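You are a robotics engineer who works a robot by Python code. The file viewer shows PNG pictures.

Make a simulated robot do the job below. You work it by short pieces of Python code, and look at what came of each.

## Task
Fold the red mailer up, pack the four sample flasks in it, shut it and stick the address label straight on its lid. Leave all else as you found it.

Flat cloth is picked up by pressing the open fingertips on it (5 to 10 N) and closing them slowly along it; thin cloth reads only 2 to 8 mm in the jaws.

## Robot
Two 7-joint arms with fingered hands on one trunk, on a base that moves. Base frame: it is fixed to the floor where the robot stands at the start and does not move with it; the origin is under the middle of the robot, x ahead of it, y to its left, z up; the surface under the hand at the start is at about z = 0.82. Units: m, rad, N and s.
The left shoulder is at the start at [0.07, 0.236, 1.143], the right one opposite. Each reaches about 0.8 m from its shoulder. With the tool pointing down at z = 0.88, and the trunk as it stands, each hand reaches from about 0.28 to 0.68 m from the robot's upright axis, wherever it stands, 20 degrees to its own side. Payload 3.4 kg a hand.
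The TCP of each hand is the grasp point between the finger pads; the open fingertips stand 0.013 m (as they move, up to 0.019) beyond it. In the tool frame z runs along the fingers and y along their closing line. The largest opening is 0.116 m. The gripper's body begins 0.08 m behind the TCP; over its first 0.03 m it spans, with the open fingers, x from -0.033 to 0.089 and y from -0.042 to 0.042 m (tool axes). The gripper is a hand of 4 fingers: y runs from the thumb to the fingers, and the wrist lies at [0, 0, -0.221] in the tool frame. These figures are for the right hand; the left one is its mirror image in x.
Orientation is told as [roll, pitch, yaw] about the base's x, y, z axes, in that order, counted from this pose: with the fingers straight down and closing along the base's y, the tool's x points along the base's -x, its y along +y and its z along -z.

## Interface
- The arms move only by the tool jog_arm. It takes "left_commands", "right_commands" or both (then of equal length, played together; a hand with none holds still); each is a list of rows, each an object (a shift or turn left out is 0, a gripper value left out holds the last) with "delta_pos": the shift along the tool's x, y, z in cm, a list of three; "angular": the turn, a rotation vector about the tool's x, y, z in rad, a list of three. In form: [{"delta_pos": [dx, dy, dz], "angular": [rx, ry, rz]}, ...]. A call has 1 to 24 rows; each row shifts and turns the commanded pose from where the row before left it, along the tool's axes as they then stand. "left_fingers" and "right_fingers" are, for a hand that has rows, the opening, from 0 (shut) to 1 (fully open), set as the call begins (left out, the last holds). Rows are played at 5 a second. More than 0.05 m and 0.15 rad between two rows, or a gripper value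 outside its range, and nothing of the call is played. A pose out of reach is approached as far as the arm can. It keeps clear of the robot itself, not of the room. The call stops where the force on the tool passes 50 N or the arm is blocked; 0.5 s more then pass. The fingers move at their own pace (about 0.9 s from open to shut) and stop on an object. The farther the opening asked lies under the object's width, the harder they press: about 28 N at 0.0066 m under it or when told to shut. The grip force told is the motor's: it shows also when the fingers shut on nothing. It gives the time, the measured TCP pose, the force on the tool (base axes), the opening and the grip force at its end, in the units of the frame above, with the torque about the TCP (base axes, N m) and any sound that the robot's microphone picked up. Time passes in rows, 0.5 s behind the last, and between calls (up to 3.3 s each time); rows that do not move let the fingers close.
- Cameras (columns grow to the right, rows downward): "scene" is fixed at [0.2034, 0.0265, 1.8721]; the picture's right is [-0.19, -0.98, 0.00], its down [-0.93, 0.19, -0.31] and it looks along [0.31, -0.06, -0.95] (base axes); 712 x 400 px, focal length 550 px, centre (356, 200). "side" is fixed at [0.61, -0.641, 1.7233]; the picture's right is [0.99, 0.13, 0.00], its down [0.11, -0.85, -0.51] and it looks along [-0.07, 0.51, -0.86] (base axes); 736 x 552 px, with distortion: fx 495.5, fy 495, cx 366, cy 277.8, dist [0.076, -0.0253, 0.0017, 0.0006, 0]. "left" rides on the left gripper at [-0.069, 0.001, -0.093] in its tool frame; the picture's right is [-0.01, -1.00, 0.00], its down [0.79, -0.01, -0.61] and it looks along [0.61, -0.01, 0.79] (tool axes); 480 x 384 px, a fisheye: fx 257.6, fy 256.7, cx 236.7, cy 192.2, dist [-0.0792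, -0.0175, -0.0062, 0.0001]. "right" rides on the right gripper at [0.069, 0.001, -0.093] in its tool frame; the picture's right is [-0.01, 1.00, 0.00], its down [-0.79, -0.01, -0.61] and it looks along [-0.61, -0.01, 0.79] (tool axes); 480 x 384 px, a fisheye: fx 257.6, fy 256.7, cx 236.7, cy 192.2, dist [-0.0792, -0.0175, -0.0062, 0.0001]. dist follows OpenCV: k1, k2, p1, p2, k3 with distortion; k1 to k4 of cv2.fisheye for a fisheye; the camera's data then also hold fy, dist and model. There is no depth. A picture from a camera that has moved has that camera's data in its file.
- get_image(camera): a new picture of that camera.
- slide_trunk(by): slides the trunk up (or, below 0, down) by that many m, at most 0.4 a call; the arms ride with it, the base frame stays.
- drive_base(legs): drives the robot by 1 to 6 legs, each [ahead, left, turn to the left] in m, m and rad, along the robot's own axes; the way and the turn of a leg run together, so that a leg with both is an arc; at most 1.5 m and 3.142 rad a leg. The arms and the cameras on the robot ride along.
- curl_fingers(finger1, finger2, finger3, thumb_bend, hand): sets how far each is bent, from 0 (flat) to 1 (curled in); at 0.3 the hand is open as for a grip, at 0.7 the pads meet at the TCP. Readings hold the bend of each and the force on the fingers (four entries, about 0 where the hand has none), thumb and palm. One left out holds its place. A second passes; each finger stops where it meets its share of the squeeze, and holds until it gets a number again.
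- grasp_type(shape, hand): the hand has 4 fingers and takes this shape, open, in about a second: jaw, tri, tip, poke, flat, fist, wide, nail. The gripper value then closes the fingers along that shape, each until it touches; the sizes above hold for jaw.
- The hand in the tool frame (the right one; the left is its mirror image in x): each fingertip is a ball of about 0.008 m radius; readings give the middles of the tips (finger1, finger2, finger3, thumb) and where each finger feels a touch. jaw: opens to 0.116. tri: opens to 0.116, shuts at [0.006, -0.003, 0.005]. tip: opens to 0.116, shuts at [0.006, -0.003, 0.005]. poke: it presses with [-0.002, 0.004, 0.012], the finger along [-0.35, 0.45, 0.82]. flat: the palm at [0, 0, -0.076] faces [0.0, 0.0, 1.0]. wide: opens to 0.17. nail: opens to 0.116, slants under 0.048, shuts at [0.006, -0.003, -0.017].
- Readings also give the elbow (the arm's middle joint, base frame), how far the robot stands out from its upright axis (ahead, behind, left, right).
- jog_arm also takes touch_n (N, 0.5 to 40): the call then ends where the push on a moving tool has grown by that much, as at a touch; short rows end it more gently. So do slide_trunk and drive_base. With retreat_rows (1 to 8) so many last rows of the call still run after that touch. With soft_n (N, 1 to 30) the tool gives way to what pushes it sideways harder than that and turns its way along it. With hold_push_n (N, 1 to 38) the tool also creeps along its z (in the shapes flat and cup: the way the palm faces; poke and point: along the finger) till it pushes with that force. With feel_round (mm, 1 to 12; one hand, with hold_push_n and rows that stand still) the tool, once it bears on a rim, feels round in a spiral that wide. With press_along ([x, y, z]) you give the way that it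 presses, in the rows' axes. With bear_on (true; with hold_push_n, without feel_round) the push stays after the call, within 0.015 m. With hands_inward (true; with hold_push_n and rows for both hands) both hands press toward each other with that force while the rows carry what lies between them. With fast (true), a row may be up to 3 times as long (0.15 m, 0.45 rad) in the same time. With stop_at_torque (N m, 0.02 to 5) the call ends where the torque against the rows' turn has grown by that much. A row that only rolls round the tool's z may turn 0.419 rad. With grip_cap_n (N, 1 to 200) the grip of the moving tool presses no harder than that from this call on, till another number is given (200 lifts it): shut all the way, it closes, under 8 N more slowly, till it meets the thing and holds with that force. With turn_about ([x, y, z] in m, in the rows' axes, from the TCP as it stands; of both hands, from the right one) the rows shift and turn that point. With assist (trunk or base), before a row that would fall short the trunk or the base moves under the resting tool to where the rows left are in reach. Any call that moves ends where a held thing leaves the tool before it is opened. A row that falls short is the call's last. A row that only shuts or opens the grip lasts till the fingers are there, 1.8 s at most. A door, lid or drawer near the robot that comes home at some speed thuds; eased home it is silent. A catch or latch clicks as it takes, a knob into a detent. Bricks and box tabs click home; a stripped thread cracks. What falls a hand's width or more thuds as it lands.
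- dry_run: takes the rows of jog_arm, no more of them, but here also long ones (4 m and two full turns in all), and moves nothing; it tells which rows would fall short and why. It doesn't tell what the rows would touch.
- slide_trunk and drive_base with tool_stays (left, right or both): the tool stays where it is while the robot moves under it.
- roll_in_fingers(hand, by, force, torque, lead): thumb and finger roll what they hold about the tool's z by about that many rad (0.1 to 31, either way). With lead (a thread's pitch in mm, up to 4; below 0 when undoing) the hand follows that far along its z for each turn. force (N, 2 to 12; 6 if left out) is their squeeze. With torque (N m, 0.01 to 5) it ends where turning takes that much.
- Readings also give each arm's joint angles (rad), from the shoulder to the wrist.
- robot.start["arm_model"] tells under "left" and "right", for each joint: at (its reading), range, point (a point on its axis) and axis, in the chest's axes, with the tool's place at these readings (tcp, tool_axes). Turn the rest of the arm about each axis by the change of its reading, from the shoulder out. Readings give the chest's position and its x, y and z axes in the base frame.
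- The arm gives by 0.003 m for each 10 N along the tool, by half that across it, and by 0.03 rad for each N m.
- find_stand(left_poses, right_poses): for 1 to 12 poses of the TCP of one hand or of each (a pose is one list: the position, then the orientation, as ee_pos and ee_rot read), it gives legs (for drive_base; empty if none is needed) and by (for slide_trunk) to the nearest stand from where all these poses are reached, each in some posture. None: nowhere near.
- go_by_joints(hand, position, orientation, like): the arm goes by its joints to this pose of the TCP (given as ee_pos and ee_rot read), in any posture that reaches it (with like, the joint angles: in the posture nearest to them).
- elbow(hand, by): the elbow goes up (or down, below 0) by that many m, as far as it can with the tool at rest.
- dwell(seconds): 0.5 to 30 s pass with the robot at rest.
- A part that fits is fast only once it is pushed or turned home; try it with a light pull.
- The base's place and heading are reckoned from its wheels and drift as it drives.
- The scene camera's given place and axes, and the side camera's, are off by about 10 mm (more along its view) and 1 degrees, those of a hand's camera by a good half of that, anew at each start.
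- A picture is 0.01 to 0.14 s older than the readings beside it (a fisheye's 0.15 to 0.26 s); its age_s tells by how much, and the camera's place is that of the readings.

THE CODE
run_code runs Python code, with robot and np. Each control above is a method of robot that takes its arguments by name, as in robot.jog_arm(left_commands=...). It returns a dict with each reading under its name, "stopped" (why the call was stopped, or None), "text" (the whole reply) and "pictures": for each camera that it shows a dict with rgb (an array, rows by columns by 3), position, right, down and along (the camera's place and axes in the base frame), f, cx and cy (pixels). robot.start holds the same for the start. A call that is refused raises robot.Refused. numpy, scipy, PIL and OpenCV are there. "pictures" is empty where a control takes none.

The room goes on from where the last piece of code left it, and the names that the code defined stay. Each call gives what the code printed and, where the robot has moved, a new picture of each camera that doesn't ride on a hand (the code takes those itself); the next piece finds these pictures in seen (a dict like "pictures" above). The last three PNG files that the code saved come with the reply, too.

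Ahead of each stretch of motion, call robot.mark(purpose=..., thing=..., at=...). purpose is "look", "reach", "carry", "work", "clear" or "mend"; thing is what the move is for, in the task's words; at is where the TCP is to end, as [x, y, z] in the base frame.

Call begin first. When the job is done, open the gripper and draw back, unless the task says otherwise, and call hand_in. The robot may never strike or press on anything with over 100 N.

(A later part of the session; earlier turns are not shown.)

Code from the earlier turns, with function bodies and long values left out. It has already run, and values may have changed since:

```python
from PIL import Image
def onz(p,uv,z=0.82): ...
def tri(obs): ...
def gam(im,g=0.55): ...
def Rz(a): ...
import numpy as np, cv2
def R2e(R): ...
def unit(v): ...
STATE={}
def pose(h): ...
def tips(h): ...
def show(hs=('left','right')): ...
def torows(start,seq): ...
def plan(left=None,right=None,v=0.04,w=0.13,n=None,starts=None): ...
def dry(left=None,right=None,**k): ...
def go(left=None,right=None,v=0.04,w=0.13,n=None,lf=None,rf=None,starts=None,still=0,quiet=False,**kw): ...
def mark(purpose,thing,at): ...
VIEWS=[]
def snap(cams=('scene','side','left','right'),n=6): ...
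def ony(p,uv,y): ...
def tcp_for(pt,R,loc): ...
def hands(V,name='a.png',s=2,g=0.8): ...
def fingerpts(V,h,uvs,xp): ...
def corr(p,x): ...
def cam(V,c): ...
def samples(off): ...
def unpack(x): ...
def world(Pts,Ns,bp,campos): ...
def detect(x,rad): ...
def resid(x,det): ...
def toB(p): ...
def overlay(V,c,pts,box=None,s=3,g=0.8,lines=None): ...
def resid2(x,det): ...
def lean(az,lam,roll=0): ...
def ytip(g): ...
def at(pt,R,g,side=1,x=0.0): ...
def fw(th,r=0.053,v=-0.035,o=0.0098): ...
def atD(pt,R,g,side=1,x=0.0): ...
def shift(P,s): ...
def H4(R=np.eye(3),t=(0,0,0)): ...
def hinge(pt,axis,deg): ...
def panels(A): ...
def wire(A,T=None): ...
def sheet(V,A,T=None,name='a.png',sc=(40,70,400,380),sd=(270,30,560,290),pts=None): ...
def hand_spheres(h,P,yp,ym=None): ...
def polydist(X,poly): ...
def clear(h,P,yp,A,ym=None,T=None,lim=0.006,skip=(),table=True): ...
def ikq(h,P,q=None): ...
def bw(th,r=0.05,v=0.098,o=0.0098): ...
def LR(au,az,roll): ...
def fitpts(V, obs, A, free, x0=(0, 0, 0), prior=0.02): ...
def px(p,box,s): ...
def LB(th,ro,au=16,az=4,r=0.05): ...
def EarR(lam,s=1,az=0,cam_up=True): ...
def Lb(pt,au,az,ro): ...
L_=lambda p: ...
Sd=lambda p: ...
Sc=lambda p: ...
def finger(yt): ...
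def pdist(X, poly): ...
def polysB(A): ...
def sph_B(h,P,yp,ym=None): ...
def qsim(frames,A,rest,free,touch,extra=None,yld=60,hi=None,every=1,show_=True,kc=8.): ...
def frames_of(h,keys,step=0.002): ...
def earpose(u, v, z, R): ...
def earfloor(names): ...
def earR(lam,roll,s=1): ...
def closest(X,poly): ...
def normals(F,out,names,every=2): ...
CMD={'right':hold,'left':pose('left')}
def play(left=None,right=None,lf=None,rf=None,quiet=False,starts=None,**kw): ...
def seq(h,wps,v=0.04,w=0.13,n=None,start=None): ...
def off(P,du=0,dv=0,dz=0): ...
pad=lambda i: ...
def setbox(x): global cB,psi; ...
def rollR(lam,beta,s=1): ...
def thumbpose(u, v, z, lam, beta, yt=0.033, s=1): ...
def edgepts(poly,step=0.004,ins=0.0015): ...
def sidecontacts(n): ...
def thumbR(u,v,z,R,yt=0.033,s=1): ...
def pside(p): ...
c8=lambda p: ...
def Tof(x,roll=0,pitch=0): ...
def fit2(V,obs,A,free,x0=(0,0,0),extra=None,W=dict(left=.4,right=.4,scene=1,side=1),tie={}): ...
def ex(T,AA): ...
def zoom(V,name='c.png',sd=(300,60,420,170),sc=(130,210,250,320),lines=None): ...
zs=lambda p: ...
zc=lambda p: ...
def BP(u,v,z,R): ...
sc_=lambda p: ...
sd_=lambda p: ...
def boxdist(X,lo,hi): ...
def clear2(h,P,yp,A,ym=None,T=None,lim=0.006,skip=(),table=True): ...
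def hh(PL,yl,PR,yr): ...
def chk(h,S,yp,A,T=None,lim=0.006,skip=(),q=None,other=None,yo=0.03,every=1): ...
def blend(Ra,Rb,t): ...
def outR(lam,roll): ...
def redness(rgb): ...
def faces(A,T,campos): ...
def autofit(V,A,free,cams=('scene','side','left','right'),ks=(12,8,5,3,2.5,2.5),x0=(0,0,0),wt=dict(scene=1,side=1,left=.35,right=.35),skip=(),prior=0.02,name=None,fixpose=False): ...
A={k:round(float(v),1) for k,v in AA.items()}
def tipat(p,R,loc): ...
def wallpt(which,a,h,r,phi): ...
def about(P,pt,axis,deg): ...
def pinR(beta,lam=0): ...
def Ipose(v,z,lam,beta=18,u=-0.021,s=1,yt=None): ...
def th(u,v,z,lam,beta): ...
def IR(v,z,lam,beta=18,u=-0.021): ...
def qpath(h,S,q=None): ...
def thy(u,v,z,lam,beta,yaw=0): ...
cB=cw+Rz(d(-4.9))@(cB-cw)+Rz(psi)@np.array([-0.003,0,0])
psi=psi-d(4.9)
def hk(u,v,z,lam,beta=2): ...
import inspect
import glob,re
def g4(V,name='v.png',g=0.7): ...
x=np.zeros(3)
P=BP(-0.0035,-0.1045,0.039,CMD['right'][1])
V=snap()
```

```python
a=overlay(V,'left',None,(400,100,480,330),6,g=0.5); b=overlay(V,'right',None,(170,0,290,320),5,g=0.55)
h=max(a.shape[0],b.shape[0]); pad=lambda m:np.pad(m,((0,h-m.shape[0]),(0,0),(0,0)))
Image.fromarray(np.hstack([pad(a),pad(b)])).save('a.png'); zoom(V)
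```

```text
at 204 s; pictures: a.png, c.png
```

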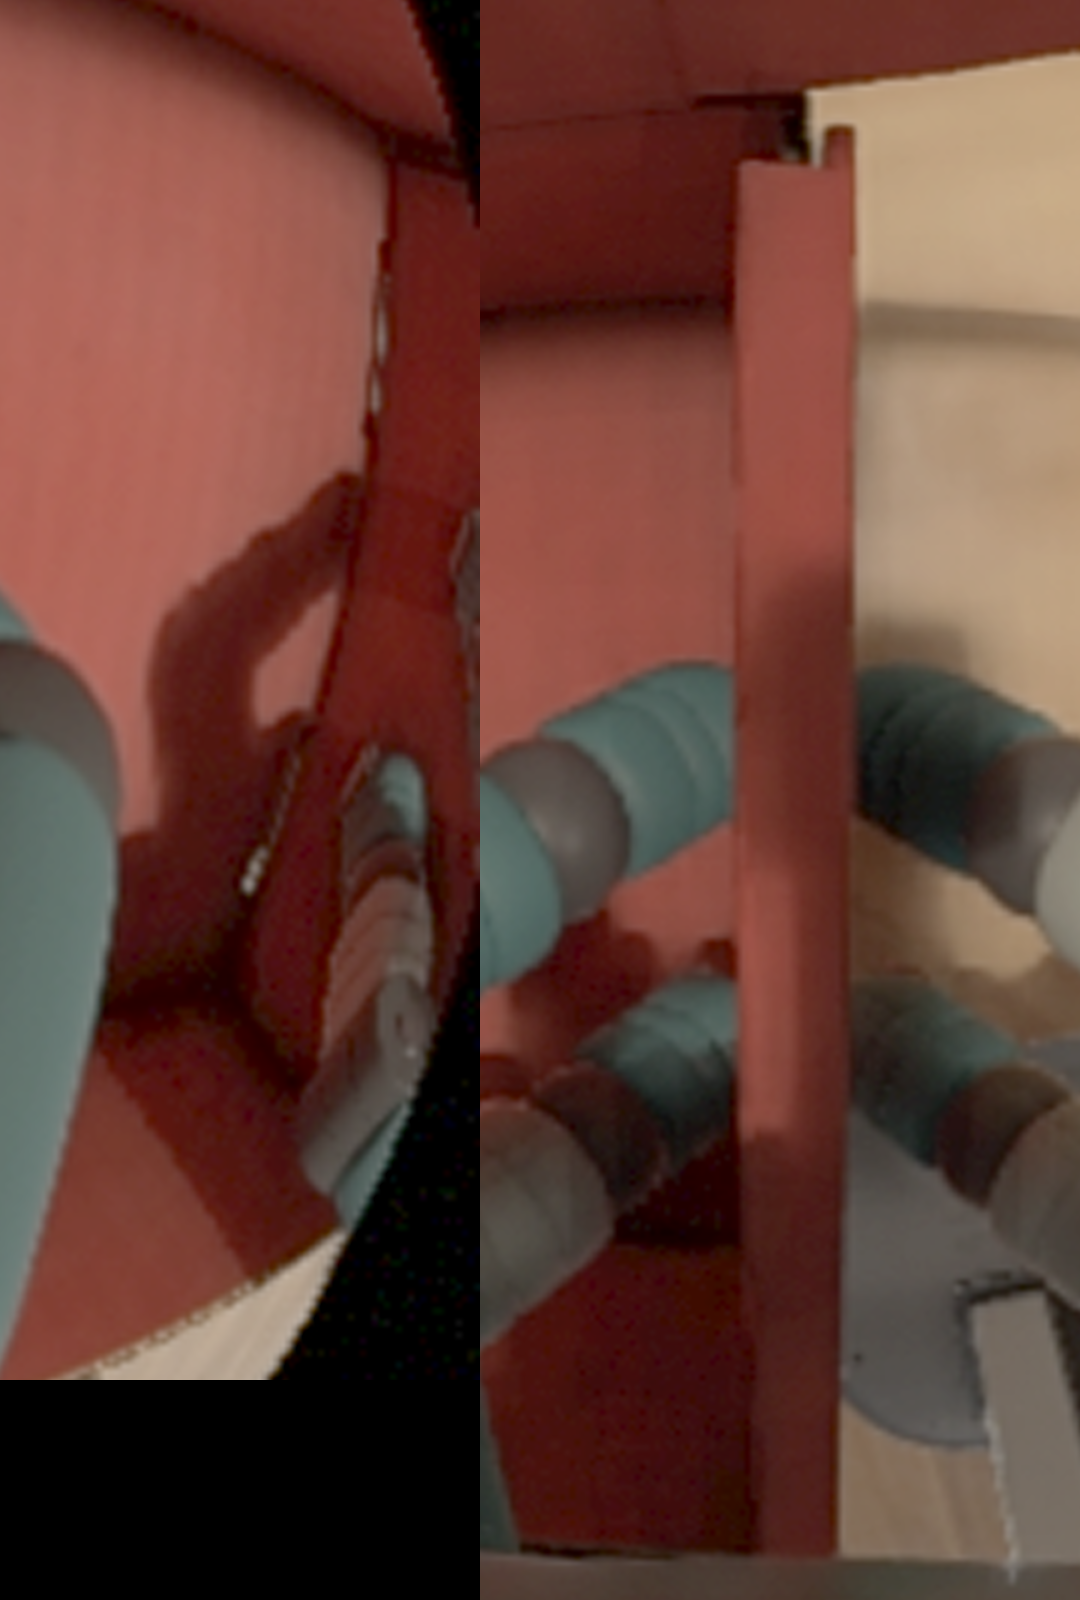

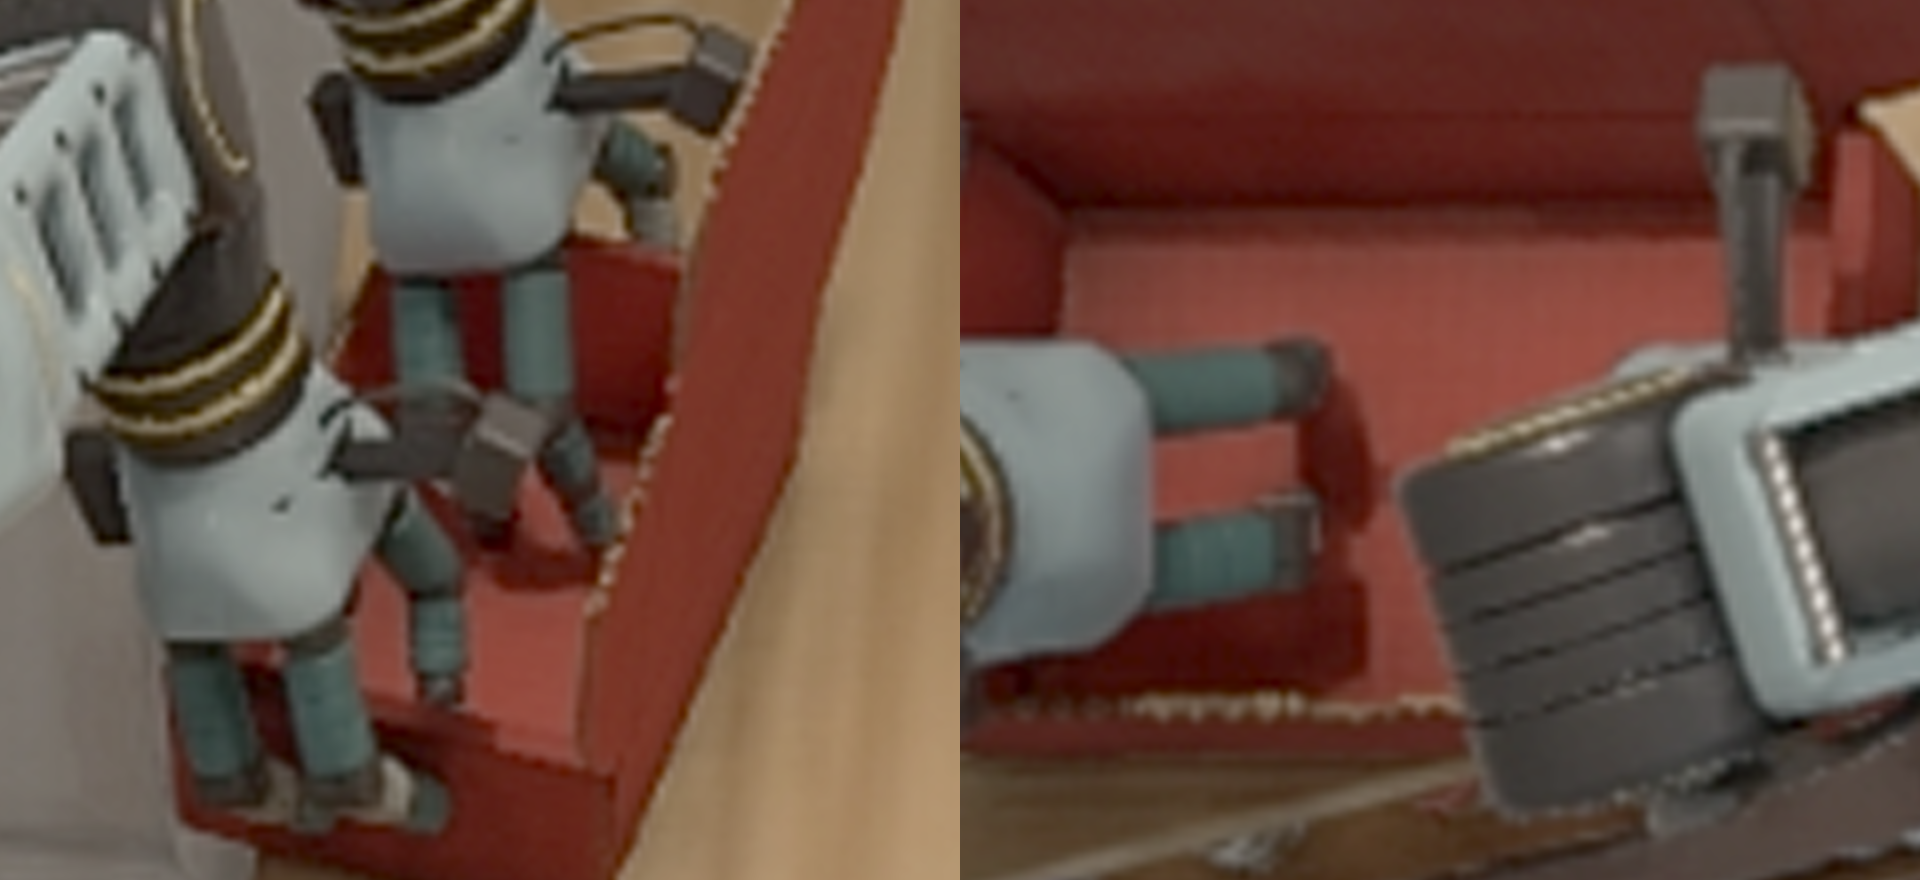

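```python
P0=BP(-0.0035,-0.1035,0.039,CMD['right'][1])
S=[off(P0,dz=-0.0015*(i+1)) for i in range(6)]
mark('work','right inner wall of the mailer',S[-1][0])
r=play(right=S,rf=0,grip_cap_n=8)
print((tips('right')-cB)@Rz(psi))
V=snap()
a=overlay(V,'left',None,(400,100,480,330),6,g=0.5); b=overlay(V,'right',None,(170,0,290,320),5,g=0.55)
Image.fromarray(np.hstack([pad(a),pad(b)])).save('a.png')
```

```text
6 rows
t 206.0 stopped None base [0.0316, 0.0673, -0.003] chest [0.0321, 0.0697, 1.1459]
  right pos [0.4562, 0.1936, 0.8542] rot [-0.001, 0.314, 2.958] F [1.3, -1.7, 8.1] M [-0.01, 0.01, 0.05] gap 0.0177 gf 8.2 ff [3.0, 4.5, 1.9, 0.0, 4.3, 0.0]
     q [1.738, -0.241, -1.974, 1.408, -1.646, 1.241, 0.291] elbow [0.3573, -0.0757, 1.1797]
  > left_touch: [-, -, [0.023, -0.0488, 0.0127], -]
  > right_touch: [[0.0186, 0.0041, 0.0016], [-0.0175, 0.0036, 0.0022], [-0.0188, -0.0059, 0.0029], [0.0182, -0.0058, 0.0019]]
  > right joints allow a turn about the tool's z of: [2.618, -3.142]
  > heard: click, click
[[ 0.01468524 -0.11142803  0.03455527]
 [-0.02161562 -0.11059072  0.02329488]
 [-0.02176189 -0.08849007  0.02214614]
 [ 0.01331821 -0.08953463  0.03490212]]
at 206 s; pictures: scene, side, a.png
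```

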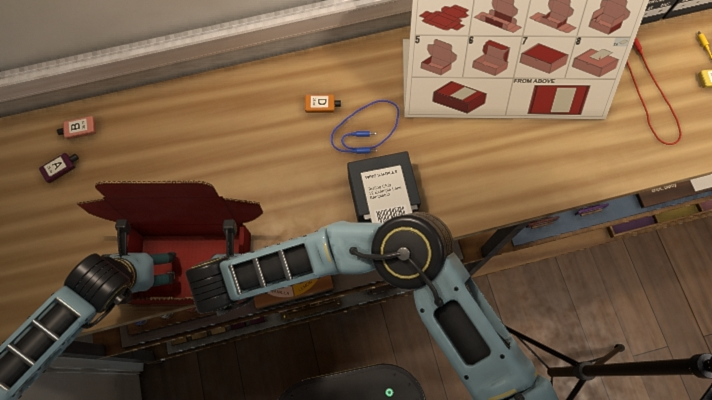

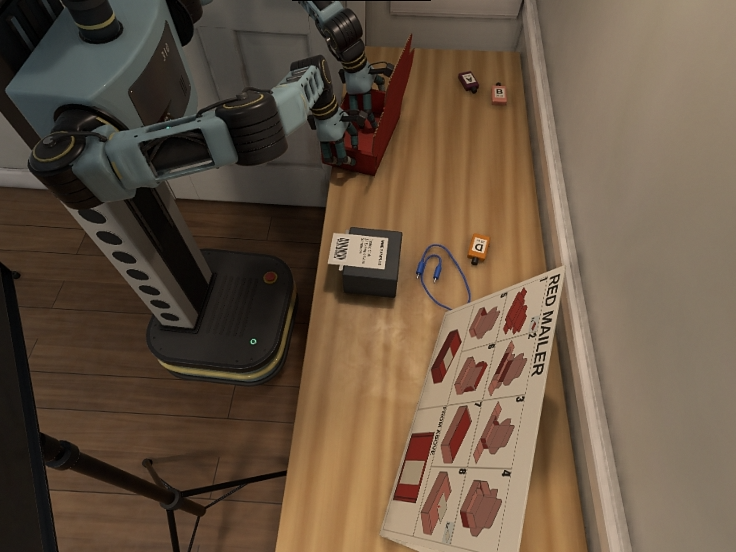

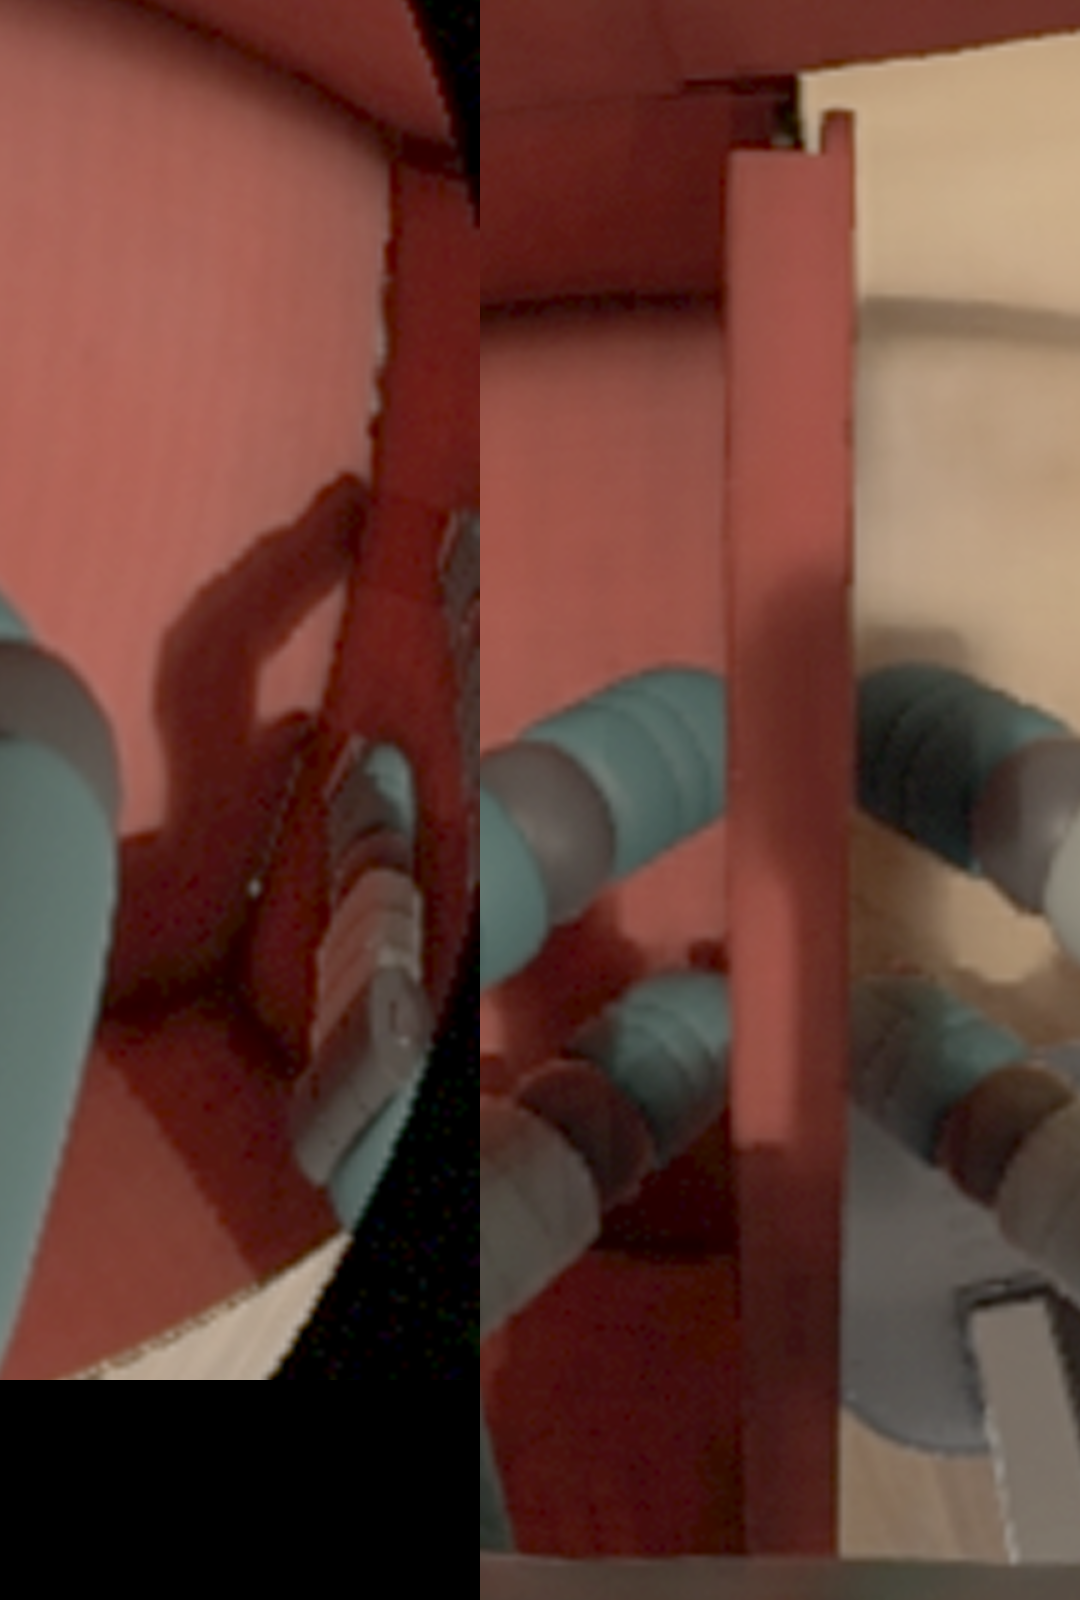

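```python
A.update(sR=90,t1R=90,t2R=90,eFR=90,eBR=90)
print(STATE['stands out'],STATE['trunk travel left (down, up)'],STATE['chest position'])
am=robot.start['arm_model']
for h in('left','right'):
    print(h,am[h].keys() if isinstance(am[h],dict) else type(am[h]))
print(am['left'])
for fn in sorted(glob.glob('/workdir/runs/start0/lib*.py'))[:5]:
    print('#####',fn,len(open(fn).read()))
Image.fromarray(np.vstack([np.hstack([overlay(V,'scene',None,(25,105,115,195),8,g=0.7),overlay(V,'scene',None,(290,65,380,155),8,g=0.7)]),np.hstack([overlay(V,'side',None,(440,45,530,135),8,g=0.7),overlay(V,'side',None,(435,205,525,295),8,g=0.7)])])).save('a.png')
```

```text
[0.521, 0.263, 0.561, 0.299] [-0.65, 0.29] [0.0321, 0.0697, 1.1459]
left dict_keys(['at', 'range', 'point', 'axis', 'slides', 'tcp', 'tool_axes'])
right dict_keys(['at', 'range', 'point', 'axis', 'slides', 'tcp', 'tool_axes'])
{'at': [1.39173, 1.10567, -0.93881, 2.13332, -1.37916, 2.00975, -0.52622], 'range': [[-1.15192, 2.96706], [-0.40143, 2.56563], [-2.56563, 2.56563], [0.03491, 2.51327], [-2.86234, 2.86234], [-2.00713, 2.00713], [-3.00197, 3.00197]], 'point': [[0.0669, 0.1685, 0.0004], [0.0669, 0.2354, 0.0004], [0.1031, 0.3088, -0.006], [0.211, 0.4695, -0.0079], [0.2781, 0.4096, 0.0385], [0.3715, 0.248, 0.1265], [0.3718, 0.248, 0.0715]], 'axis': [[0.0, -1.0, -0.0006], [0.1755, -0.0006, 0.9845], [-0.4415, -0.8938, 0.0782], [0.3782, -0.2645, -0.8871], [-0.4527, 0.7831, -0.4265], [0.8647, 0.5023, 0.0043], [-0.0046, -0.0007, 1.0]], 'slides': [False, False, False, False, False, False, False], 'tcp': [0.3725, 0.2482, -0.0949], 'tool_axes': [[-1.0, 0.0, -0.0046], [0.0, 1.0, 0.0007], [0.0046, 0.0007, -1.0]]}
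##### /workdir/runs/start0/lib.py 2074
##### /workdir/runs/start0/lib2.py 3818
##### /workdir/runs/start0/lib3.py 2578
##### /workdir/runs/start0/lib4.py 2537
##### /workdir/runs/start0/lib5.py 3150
at 206 s; pictures: a.png
```

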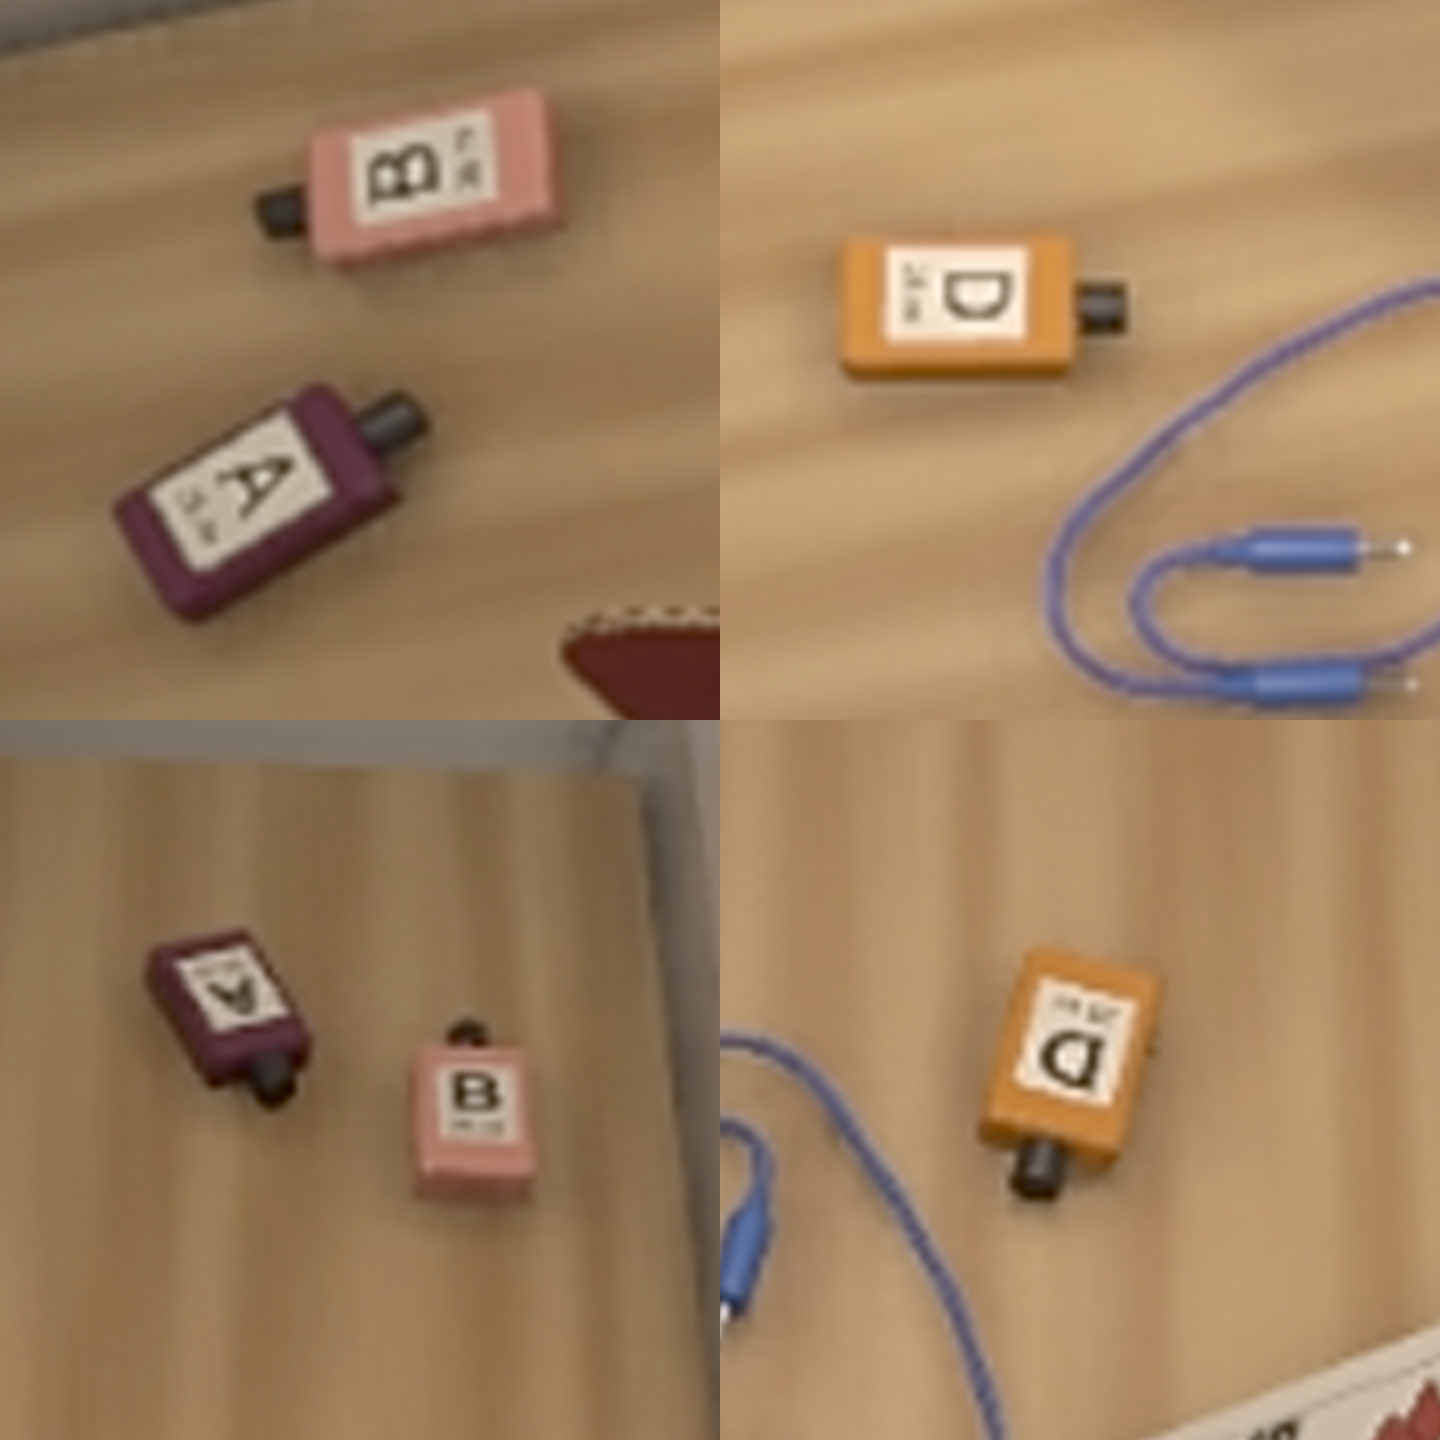

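```python
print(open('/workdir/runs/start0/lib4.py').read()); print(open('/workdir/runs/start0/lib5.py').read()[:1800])
def px(box,s,X,Y): return (box[0]+X/s-0.5,box[1]+Y/s-0.5)
sc,sd=cam(V,'scene'),cam(V,'side')
LB={'B':([(350,133),(492,108),(499,200),(358,226)],(25,105),[(519,1063-720),(523,1145-720),(440,1143-720),(437,1062-720)],(440,45)),
    'A':([(290,410),(148,488),(198,574),(336,492)],(25,105),[(288,1014-720),(250,945-720),(175,958-720),(216,1032-720)],(440,45)),
    'D':([(1028-720,246),(886-720,246),(885-720,342),(1027-720,342)],(290,65),[(1104-720,1107-720),(1137-720,998-720),(1042-720,977-720),(1012-720,1084-720)],(435,205))}
FL={}
for k,(a,ba,b,bb) in LB.items():
    Q=[]
    for p,q in zip(a,b):
        t=tri([(sc,px(ba,8,*p)),(sd,px(bb,8,*q))]); Q.append(t[0] if isinstance(t,tuple) else t)
    Q=np.array(Q); dirn=(Q[0]+Q[3]-Q[1]-Q[2]); FL[k]=Q
    print(k,Q.round(4).tolist(),'c',Q.mean(0).round(4),'cap dir',np.degrees(np.arctan2(dirn[1],dirn[0])).round(1))
```

```text
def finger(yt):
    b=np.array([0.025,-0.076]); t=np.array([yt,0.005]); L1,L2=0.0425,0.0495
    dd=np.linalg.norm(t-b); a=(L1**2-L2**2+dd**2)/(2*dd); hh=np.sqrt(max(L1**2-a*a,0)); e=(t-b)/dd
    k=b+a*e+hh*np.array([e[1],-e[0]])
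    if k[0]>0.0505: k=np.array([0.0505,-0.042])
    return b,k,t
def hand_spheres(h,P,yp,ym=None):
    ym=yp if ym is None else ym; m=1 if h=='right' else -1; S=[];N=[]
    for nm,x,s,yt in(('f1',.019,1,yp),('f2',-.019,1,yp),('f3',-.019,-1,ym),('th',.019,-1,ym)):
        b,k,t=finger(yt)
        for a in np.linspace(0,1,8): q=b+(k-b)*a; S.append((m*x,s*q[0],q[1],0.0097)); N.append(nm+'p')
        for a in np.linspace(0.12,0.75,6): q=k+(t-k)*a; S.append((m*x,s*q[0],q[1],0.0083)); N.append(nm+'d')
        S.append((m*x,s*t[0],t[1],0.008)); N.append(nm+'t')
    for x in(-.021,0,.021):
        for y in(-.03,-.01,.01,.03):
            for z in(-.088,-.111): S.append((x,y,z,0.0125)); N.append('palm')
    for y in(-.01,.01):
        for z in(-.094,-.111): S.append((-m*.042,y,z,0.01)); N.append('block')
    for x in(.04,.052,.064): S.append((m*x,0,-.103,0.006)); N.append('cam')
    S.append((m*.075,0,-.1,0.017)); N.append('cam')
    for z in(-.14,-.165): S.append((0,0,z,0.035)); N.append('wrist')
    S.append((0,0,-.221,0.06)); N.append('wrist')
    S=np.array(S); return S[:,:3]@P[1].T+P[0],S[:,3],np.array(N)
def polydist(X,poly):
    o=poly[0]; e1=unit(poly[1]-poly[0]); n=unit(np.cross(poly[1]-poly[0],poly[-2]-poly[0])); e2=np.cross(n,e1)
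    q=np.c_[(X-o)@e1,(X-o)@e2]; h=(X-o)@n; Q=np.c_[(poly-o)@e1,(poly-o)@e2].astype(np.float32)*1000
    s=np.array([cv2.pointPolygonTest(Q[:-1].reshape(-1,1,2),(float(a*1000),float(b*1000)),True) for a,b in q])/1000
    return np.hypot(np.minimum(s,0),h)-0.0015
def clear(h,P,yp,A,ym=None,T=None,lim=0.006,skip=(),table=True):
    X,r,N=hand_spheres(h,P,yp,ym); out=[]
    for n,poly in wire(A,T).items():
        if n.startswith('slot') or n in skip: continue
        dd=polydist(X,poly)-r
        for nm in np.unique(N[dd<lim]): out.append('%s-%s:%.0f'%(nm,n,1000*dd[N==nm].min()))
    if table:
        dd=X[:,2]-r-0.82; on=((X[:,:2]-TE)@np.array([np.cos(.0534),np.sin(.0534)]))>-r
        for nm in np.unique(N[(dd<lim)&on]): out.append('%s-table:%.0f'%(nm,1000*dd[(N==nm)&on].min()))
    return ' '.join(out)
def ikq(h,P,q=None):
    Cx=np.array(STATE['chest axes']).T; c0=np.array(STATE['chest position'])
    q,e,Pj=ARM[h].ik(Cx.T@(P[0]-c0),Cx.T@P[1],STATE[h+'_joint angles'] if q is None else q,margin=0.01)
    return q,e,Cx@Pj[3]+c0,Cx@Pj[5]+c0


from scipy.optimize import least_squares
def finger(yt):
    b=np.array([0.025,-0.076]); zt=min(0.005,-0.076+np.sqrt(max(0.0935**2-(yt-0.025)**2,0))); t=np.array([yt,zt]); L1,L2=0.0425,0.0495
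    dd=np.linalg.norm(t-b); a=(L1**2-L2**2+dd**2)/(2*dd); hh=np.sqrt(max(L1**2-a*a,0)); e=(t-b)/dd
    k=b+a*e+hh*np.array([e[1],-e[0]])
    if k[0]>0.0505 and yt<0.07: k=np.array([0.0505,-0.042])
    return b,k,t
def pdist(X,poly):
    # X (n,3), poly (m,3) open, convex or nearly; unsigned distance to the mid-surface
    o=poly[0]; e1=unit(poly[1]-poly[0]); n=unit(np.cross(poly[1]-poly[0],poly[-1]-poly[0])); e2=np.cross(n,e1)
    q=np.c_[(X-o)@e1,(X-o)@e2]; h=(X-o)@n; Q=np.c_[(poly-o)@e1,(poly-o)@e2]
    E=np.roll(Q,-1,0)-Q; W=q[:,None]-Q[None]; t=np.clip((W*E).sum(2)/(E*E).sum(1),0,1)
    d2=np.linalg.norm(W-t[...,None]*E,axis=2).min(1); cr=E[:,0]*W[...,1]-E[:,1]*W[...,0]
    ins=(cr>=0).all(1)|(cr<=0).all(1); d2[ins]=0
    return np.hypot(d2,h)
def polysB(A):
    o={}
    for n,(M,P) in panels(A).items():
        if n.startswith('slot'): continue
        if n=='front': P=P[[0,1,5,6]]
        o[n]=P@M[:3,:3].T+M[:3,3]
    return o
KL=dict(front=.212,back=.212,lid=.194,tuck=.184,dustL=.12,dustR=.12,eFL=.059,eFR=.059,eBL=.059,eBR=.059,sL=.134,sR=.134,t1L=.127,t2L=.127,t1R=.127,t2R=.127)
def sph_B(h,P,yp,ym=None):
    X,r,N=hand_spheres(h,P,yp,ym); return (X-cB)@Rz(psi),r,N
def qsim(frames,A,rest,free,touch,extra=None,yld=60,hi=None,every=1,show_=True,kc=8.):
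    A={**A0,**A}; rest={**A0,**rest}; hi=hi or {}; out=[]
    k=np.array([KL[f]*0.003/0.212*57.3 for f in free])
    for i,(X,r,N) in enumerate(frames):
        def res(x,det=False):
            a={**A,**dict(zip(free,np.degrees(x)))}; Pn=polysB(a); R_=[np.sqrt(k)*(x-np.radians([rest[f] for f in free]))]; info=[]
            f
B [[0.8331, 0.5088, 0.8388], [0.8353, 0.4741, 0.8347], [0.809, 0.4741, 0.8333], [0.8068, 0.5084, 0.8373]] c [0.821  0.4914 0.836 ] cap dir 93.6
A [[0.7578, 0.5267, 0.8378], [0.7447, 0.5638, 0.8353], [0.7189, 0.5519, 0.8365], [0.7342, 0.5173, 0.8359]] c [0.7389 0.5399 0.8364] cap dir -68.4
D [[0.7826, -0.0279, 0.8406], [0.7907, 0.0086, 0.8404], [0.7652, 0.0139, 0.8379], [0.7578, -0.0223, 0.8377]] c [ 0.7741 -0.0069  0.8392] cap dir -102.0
at 206 s; pictures: none, as the robot has not moved
```

```python
a=overlay(V,'scene',None,(642,10,712,110),10,g=0.7)
b=overlay(V,'scene',None,(380,150,712,400),4,g=0.5)
Image.fromarray(np.hstack([a,b])).save('a.png')
Image.fromarray(overlay(V,'side',None,(0,120,420,552),3,g=0.5)).save('b.png')
print(len(VIEWS))
for uv in [(712,72),(700,72),(701,86),(712,86)]: print(uv,onz(sc,uv,0.838).round(3))
print(np.array(STATE['chest axes']))
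```

```text
71
(712, 72) [ 0.676 -0.836  0.838]
(700, 72) [ 0.681 -0.812  0.838]
(701, 86) [ 0.649 -0.801  0.838]
(712, 86) [ 0.644 -0.823  0.838]
[[ 1.e+00 -7.e-04 -2.e-04]
 [ 7.e-04  1.e+00 -4.e-04]
 [ 2.e-04  4.e-04  1.e+00]]
at 206 s; pictures: b.png
```

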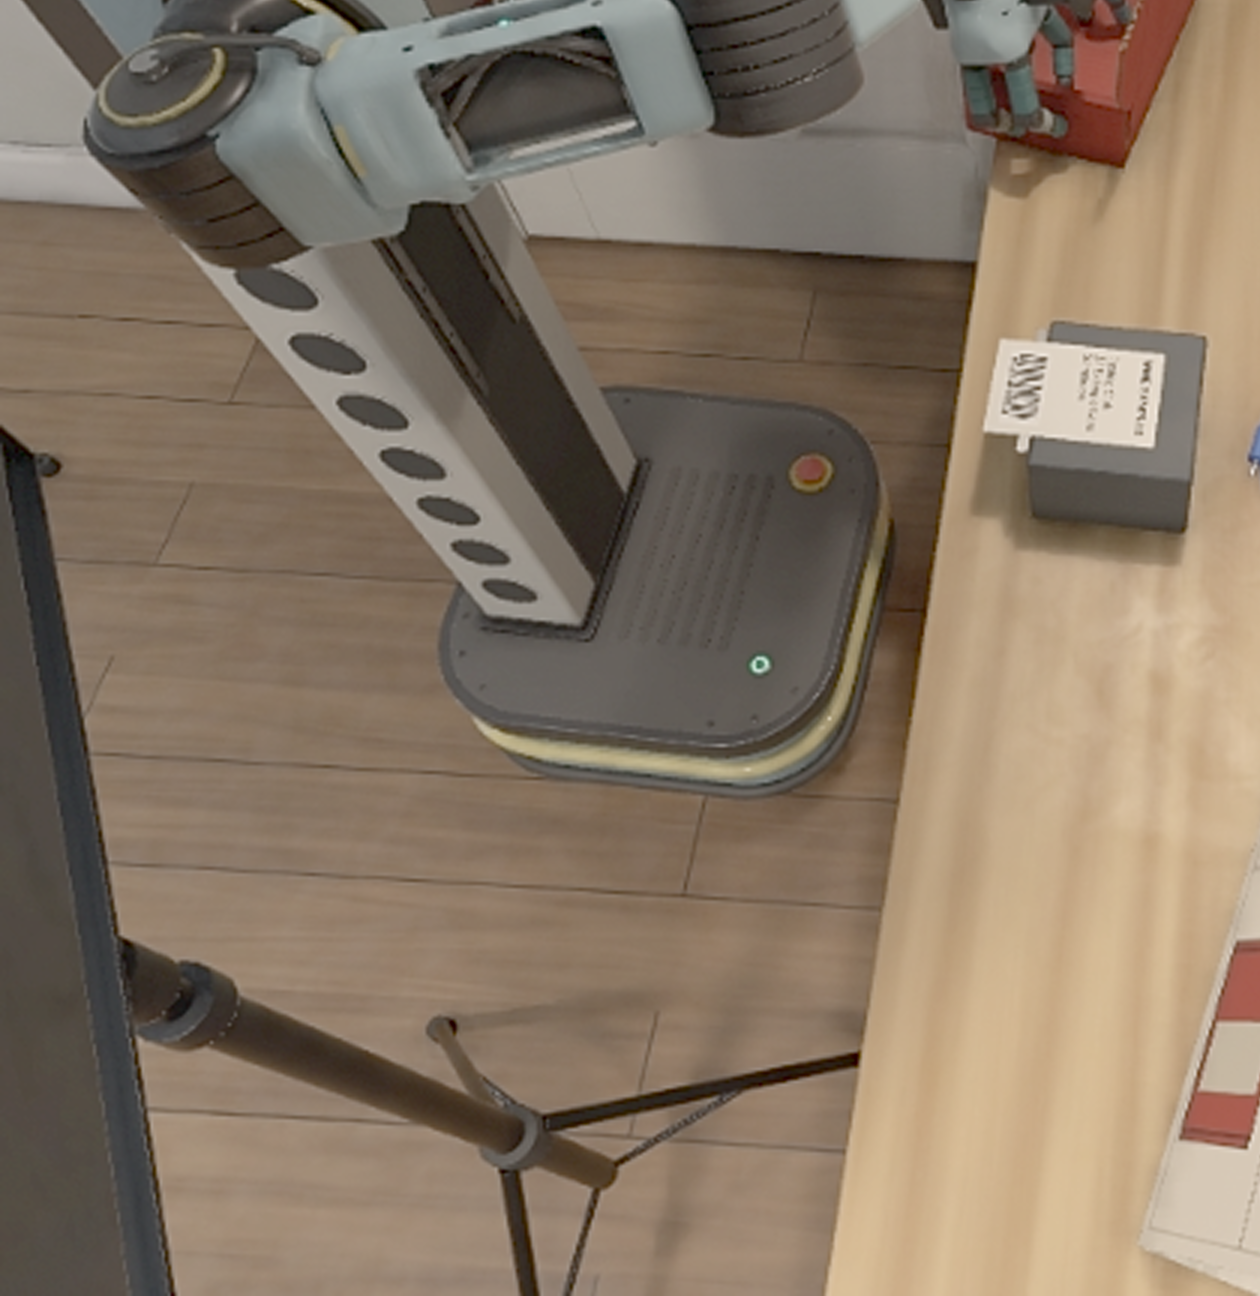

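View /workdir/runs/start0/a.png

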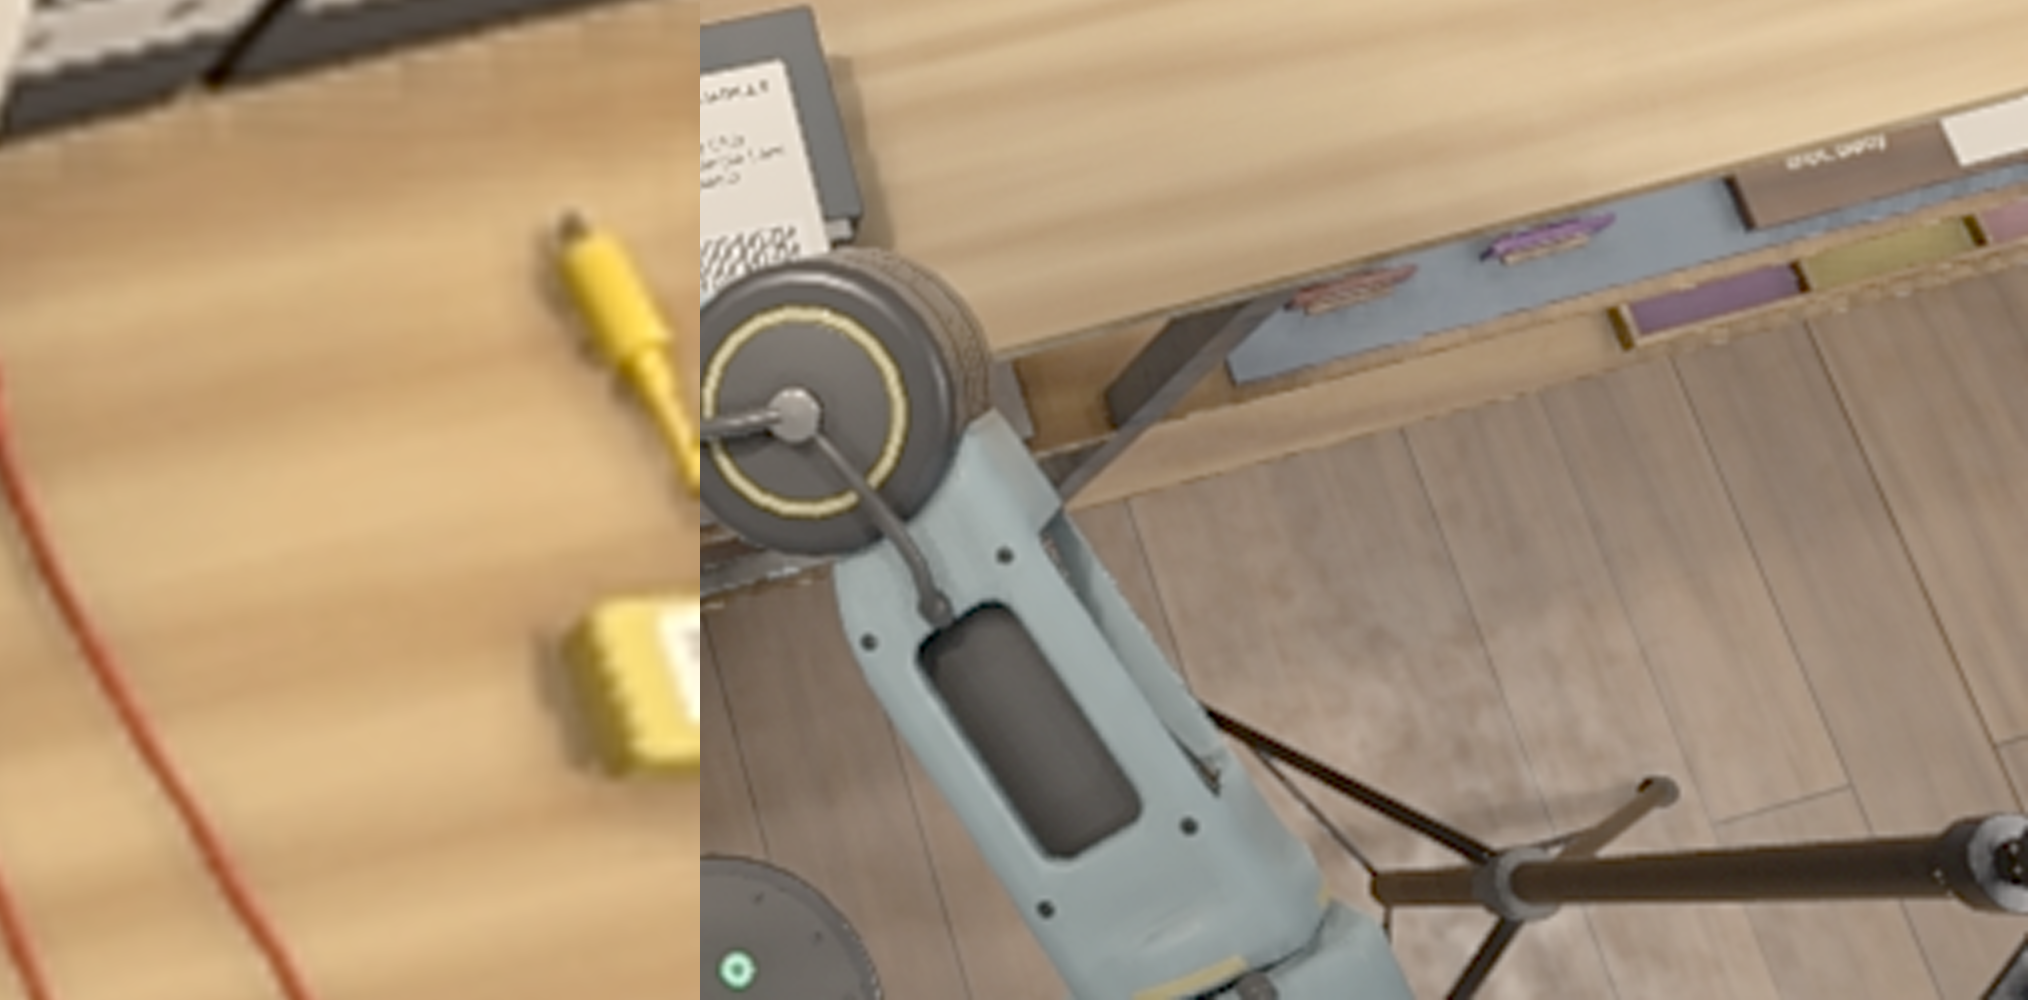

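```python
for n,a,b in [('bottom',(548.75,372),(203.3,511.7)),('hub',(585,370.5),(171.7,499)),('clamp',(697,365.7),(65,455))]:
    print(n,tri([(sc,a),(sd,b)]))
print('foot sc',onz(sc,(380+(1660-700)/4,150+790/4),0.01).round(3),'foot sd',onz(sd,(441/3,120+1028/3),0.01).round(3))
print('legdir',tri([(sc,(380+(1250-700)/4,150+738/4)),(sd,(745/3,120+1090/3))]))
for z in (0.1,0.15,0.2): print('low shelf',z,onz(sc,(380+(1300-700)/4,150+450/4),z).round(3))
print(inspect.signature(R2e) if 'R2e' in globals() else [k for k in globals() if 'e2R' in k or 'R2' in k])
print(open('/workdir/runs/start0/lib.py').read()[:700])
```

```text
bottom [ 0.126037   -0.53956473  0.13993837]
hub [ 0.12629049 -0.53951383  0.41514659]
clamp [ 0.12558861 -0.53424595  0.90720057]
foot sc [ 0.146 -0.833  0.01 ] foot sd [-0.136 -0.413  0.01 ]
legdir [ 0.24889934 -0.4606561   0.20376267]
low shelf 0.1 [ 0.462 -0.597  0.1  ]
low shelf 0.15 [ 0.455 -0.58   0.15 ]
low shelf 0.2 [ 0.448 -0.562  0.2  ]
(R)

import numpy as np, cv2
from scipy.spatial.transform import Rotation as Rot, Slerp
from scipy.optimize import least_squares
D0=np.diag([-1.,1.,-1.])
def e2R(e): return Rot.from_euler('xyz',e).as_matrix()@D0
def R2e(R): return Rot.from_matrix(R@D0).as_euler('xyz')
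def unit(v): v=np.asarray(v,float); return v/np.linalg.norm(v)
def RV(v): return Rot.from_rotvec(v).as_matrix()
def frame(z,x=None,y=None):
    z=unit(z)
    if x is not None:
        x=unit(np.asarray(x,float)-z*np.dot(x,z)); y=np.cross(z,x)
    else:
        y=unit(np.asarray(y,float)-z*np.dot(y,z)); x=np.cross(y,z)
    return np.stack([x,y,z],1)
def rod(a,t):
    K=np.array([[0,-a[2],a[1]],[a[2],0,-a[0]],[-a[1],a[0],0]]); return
at 206 s; pictures: none, as the robot has not moved
```

```python
for z in (1.0,1.05,1.1,1.2,1.3): print(z,[onz(sd,uv,z).round(3) for uv in [(0,263),(15,275),(42,443),(58,551)]])
res=[]
for i,W in enumerate(VIEWS):
    for c in('left','right'):
        if c not in W: continue
        try: p=cam(W,c)
        except Exception as e: continue
        for z in (1.0,1.2):
            v=unit(np.array([0.126,-0.538,z])-np.array(p['position'])); res.append((round(float(v@np.array(p['along'])),2),i,c,z))
res.sort(reverse=True); print(res[:12])
Image.fromarray(overlay(V,'side',None,(0,200,140,552),4,g=0.4)).save('b.png')
```

```text
1.0 [array([-0.061, -0.262,  1.   ]), array([-0.026, -0.282,  1.   ]), array([ 0.141, -0.535,  1.   ]), array([ 0.222, -0.656,  1.   ])]
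1.05 [array([-0.015, -0.288,  1.05 ]), array([ 0.018, -0.306,  1.05 ]), array([ 0.173, -0.542,  1.05 ]), array([ 0.248, -0.655,  1.05 ])]
1.1 [array([ 0.031, -0.314,  1.1  ]), array([ 0.061, -0.331,  1.1  ]), array([ 0.205, -0.55 ,  1.1  ]), array([ 0.275, -0.654,  1.1  ])]
1.2 [array([ 0.123, -0.366,  1.2  ]), array([ 0.148, -0.38 ,  1.2  ]), array([ 0.27 , -0.564,  1.2  ]), array([ 0.328, -0.652,  1.2  ])]
1.3 [array([ 0.215, -0.419,  1.3  ]), array([ 0.235, -0.43 ,  1.3  ]), array([ 0.334, -0.579,  1.3  ]), array([ 0.381, -0.65 ,  1.3  ])]
[(0.95, 12, 'left', 1.0), (0.93, 32, 'left', 1.0), (0.92, 33, 'left', 1.0), (0.88, 12, 'left', 1.2), (0.85, 33, 'left', 1.2), (0.85, 32, 'left', 1.2), (0.84, 22, 'left', 1.0), (0.84, 11, 'left', 1.0), (0.82, 35, 'left', 1.0), (0.82, 34, 'left', 1.0), (0.82, 13, 'left', 1.0), (0.8, 16, 'left', 1.0)]
at 206 s; pictures: b.png
```

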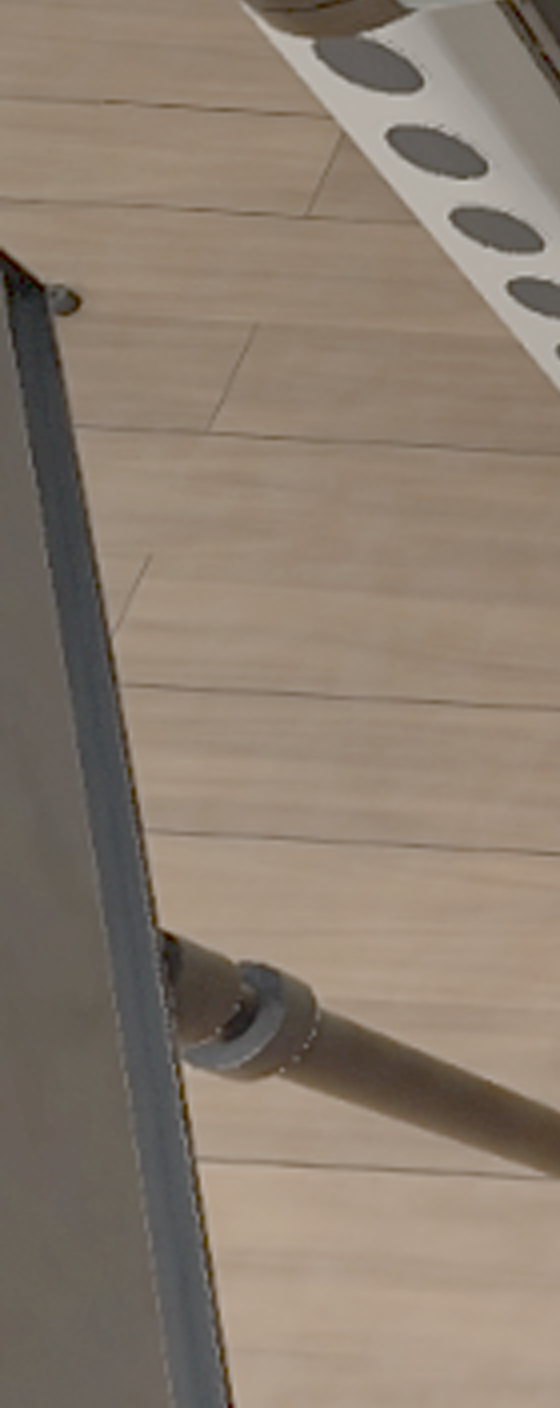

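```python
ims=[]
for i in (12,32,33,22):
    W=VIEWS[i]; ims.append(overlay(W,'left',None,None,2,g=0.6,lines=[[[0.126,-0.538,0.9],[0.126,-0.538,1.5]]]))
Image.fromarray(np.vstack([np.hstack(ims[:2]),np.hstack(ims[2:])])).save('b.png')
```

```text
at 206 s; pictures: b.png
```

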